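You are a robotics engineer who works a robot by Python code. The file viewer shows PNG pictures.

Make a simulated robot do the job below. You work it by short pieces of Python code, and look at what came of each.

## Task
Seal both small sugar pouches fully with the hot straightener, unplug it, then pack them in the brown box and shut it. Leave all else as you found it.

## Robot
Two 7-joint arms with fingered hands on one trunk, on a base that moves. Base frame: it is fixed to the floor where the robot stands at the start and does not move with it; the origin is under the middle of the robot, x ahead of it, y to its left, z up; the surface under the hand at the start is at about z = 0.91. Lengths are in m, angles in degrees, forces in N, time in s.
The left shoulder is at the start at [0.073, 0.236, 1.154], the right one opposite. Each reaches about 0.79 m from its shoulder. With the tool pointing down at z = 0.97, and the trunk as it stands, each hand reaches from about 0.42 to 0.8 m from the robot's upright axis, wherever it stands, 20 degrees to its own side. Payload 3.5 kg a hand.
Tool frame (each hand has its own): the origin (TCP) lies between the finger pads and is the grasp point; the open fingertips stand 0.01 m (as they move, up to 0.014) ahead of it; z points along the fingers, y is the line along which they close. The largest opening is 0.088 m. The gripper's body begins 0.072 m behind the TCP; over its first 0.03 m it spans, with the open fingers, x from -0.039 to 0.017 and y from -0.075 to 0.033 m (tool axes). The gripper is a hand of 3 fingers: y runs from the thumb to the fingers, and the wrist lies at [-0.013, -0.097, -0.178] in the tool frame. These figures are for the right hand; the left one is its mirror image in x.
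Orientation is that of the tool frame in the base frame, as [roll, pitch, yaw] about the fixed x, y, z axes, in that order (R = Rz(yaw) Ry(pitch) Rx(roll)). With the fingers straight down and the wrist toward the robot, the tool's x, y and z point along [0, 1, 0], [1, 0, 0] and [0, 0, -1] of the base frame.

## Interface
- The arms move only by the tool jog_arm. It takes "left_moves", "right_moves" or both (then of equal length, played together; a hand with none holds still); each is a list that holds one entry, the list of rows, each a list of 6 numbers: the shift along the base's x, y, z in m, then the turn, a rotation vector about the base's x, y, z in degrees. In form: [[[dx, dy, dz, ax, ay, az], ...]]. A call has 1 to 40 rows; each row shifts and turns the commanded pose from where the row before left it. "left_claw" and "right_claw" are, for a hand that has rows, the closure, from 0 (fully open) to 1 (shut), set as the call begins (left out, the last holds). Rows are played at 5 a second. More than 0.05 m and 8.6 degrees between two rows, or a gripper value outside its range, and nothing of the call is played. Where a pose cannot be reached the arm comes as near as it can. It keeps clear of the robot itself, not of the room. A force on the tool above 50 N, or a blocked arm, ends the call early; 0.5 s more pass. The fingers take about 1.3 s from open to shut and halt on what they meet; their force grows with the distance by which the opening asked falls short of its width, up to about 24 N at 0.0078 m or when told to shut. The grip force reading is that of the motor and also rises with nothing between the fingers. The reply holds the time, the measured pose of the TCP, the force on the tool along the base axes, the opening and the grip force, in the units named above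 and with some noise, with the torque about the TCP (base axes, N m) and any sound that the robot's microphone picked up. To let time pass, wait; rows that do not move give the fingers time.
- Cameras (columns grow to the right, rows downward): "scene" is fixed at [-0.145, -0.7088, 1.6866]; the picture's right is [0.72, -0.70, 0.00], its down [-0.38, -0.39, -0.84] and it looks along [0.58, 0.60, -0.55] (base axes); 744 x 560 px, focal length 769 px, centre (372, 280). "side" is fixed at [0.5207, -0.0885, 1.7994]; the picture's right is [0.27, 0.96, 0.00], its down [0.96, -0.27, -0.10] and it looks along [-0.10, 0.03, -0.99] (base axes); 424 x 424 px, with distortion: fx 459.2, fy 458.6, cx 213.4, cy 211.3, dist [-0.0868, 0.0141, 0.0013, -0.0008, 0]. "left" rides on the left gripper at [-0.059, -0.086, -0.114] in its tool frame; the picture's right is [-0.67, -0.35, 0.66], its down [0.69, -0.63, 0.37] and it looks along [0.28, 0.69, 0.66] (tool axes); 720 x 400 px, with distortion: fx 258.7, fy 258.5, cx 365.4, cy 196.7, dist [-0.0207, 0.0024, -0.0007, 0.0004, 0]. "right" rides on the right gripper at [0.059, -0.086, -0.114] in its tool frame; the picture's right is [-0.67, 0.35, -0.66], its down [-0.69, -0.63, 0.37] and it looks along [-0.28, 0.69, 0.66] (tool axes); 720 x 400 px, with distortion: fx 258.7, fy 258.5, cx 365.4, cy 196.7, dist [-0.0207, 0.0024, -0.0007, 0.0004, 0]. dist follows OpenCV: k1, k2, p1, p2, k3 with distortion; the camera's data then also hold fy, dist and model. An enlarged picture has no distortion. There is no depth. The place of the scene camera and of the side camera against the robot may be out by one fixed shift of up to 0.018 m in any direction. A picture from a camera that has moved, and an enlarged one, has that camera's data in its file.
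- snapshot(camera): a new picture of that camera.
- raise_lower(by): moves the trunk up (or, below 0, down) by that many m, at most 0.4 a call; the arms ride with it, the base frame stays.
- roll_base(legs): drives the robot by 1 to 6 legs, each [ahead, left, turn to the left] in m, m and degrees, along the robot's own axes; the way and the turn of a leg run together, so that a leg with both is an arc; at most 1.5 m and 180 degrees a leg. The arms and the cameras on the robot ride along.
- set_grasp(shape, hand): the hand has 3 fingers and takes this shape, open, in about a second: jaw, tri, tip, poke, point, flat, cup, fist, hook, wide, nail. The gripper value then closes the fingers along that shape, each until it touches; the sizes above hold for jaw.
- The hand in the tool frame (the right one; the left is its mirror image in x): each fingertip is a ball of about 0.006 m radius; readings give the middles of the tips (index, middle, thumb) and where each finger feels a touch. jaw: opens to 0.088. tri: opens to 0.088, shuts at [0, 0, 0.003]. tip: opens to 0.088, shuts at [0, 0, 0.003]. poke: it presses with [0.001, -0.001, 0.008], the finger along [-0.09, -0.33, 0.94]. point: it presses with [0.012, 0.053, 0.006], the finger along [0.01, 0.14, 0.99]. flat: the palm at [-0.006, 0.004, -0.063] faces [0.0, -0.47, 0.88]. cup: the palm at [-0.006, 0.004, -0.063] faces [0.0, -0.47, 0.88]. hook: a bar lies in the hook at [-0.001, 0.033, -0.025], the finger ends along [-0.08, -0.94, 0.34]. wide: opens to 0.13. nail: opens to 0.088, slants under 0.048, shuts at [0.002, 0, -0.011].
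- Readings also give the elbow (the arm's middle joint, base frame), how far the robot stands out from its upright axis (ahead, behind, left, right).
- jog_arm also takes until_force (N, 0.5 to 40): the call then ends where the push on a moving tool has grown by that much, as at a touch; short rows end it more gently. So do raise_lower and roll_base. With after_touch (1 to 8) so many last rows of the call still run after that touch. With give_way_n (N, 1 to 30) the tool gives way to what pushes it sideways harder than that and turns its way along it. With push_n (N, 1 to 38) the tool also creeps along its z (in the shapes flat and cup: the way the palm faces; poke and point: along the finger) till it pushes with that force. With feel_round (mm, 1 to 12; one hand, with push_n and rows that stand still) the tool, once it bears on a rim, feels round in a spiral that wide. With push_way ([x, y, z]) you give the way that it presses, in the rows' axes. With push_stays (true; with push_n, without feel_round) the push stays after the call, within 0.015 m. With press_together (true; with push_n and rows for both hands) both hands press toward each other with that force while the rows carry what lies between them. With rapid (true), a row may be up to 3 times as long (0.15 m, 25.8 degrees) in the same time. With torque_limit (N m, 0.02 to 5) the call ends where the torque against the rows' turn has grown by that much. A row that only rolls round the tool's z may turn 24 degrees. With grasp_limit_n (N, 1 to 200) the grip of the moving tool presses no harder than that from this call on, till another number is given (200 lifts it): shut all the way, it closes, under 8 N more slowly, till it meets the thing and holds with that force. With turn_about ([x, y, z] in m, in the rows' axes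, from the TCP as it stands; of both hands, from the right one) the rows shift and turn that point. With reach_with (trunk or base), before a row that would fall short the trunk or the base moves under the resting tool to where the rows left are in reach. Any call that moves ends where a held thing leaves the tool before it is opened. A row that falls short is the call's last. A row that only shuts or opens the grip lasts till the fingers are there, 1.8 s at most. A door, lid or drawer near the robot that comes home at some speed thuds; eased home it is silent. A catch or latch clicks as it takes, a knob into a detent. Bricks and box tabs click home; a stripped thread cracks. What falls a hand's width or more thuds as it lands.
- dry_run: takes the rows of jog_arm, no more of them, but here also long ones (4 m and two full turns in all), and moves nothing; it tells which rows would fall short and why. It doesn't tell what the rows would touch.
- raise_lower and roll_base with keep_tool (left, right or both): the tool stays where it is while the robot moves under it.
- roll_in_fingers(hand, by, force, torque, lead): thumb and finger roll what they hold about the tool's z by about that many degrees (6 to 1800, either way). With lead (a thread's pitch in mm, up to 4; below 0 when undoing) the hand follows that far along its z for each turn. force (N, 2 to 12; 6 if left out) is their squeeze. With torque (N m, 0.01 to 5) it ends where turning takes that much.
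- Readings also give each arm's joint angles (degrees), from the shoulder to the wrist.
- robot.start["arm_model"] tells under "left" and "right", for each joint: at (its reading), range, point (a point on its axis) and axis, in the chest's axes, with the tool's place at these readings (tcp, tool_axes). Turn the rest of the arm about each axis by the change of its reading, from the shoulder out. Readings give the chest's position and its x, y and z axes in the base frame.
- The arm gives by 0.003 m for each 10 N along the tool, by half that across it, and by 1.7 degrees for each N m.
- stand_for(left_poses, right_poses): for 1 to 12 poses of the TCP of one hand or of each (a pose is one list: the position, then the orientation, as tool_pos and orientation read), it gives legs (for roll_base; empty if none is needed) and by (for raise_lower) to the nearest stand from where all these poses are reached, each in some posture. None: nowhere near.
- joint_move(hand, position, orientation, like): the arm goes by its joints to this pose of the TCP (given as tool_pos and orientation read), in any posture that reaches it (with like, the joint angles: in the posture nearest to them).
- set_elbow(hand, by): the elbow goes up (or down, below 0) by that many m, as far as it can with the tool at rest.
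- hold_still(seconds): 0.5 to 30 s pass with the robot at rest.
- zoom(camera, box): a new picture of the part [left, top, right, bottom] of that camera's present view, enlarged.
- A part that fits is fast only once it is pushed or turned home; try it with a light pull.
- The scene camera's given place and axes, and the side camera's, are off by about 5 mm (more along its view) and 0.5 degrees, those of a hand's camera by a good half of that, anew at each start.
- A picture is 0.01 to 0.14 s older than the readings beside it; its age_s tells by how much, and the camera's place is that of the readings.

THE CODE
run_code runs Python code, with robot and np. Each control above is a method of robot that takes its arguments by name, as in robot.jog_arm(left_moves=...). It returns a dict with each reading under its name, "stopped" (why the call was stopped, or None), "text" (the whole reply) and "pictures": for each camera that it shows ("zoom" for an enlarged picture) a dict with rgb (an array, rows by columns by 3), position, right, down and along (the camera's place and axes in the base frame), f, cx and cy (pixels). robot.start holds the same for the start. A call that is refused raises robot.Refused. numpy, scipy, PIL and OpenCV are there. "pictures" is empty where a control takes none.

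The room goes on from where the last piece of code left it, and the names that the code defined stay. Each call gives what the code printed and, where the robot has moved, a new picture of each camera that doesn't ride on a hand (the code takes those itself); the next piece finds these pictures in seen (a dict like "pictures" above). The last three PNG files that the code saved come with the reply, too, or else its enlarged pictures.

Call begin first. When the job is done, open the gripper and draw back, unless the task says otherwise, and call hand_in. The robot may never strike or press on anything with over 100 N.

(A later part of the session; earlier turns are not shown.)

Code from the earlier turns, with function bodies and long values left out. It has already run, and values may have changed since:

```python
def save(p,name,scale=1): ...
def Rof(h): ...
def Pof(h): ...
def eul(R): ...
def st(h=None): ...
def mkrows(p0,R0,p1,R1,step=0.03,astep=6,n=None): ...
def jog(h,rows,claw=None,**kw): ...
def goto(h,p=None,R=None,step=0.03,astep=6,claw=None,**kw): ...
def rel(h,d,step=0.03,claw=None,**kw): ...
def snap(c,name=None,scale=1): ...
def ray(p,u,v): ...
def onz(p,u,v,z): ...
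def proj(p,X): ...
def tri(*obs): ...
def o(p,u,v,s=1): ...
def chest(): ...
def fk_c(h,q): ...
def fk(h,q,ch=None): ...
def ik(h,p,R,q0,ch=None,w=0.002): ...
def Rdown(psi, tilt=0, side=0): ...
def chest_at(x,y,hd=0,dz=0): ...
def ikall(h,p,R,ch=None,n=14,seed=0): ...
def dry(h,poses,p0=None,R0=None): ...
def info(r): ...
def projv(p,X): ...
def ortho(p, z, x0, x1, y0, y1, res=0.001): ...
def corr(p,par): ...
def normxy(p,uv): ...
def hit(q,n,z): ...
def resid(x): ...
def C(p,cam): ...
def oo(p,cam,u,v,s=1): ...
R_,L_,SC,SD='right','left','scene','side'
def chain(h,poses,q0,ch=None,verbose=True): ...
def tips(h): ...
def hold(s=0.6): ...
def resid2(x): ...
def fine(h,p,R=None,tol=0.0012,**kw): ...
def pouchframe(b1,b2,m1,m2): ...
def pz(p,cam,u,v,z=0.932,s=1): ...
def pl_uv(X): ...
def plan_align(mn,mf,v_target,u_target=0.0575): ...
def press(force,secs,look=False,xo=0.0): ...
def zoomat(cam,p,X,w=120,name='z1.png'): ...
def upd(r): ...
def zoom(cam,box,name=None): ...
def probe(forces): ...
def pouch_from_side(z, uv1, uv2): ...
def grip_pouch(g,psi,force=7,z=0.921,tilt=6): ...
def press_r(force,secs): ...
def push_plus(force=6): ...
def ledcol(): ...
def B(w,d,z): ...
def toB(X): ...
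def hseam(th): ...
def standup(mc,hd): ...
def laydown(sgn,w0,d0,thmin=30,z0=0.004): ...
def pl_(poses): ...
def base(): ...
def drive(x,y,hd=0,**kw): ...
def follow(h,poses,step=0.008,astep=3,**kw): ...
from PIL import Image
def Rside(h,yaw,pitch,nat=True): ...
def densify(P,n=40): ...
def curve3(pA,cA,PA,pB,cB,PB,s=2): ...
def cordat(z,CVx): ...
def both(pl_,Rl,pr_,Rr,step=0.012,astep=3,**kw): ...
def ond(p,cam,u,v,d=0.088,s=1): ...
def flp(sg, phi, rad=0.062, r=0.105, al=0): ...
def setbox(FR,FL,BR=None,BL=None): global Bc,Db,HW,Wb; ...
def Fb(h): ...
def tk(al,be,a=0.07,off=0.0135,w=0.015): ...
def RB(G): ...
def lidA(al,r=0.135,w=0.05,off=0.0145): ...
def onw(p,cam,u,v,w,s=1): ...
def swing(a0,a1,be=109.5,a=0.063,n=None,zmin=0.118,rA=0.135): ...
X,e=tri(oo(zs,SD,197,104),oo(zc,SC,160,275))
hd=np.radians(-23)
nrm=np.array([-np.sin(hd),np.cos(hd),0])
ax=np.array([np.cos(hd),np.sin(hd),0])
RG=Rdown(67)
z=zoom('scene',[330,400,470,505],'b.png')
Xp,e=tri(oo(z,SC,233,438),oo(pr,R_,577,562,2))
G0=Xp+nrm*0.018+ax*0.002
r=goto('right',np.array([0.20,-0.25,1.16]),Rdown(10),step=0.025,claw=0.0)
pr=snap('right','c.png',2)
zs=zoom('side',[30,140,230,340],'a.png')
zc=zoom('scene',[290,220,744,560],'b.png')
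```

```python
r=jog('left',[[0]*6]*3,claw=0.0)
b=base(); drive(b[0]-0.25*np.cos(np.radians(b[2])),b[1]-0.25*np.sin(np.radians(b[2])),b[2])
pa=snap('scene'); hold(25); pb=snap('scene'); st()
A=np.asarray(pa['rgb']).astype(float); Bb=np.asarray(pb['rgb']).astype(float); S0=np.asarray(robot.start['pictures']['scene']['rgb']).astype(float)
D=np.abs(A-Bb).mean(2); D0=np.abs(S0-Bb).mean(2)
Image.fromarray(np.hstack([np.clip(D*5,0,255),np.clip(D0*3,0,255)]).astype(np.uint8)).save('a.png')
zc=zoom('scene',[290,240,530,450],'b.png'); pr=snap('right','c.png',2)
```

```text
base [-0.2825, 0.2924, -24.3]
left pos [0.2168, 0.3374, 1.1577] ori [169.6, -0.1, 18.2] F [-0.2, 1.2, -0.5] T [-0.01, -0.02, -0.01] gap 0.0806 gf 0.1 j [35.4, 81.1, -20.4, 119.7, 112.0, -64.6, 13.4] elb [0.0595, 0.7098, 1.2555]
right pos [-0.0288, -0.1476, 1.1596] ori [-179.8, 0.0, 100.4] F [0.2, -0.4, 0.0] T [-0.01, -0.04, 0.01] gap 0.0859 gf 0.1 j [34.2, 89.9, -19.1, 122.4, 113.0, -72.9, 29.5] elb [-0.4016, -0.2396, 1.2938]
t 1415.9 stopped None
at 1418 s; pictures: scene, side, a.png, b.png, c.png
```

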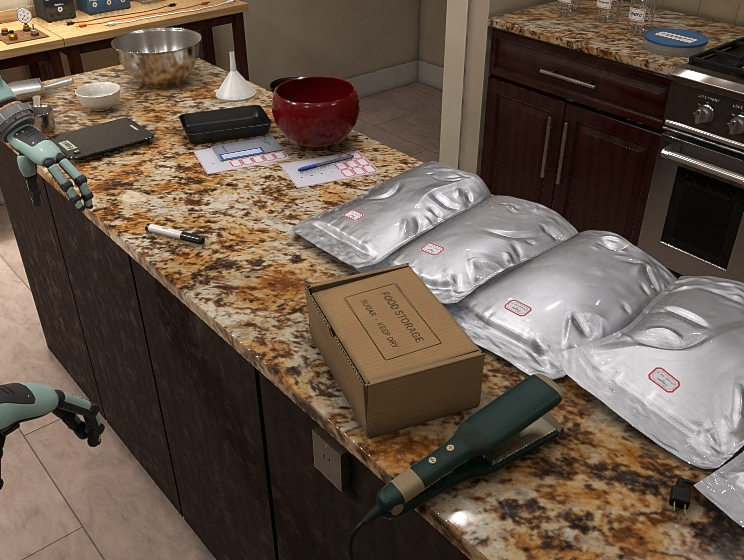

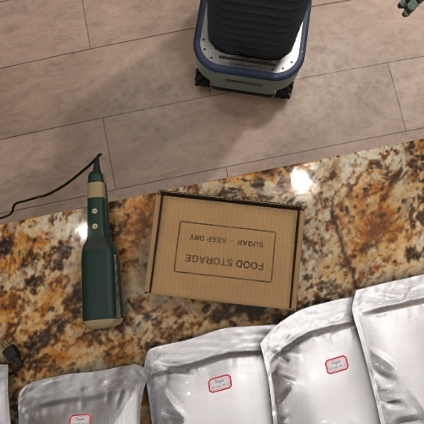

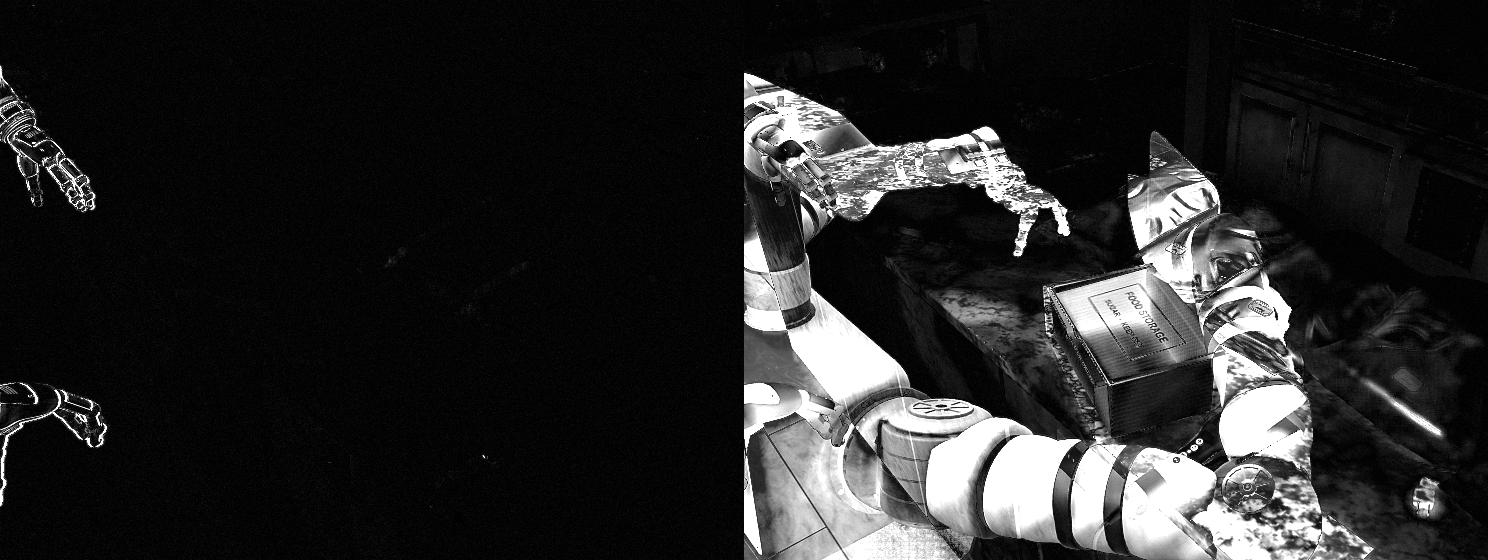

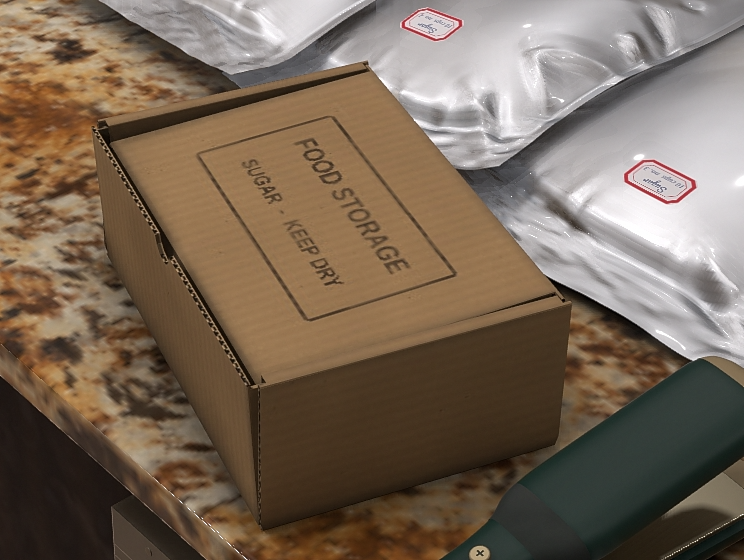

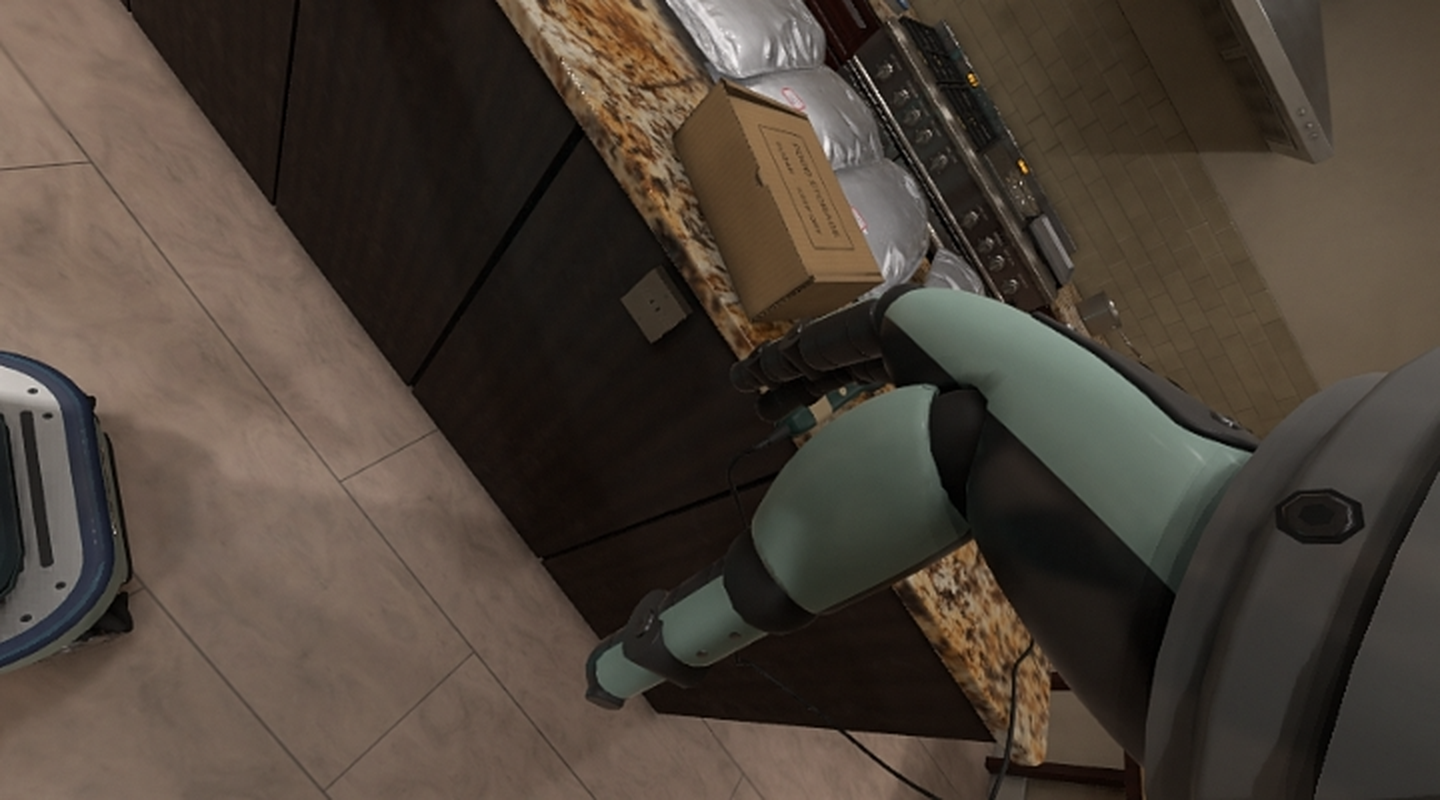

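Request:
hand_in()

```text
Handed in.
```

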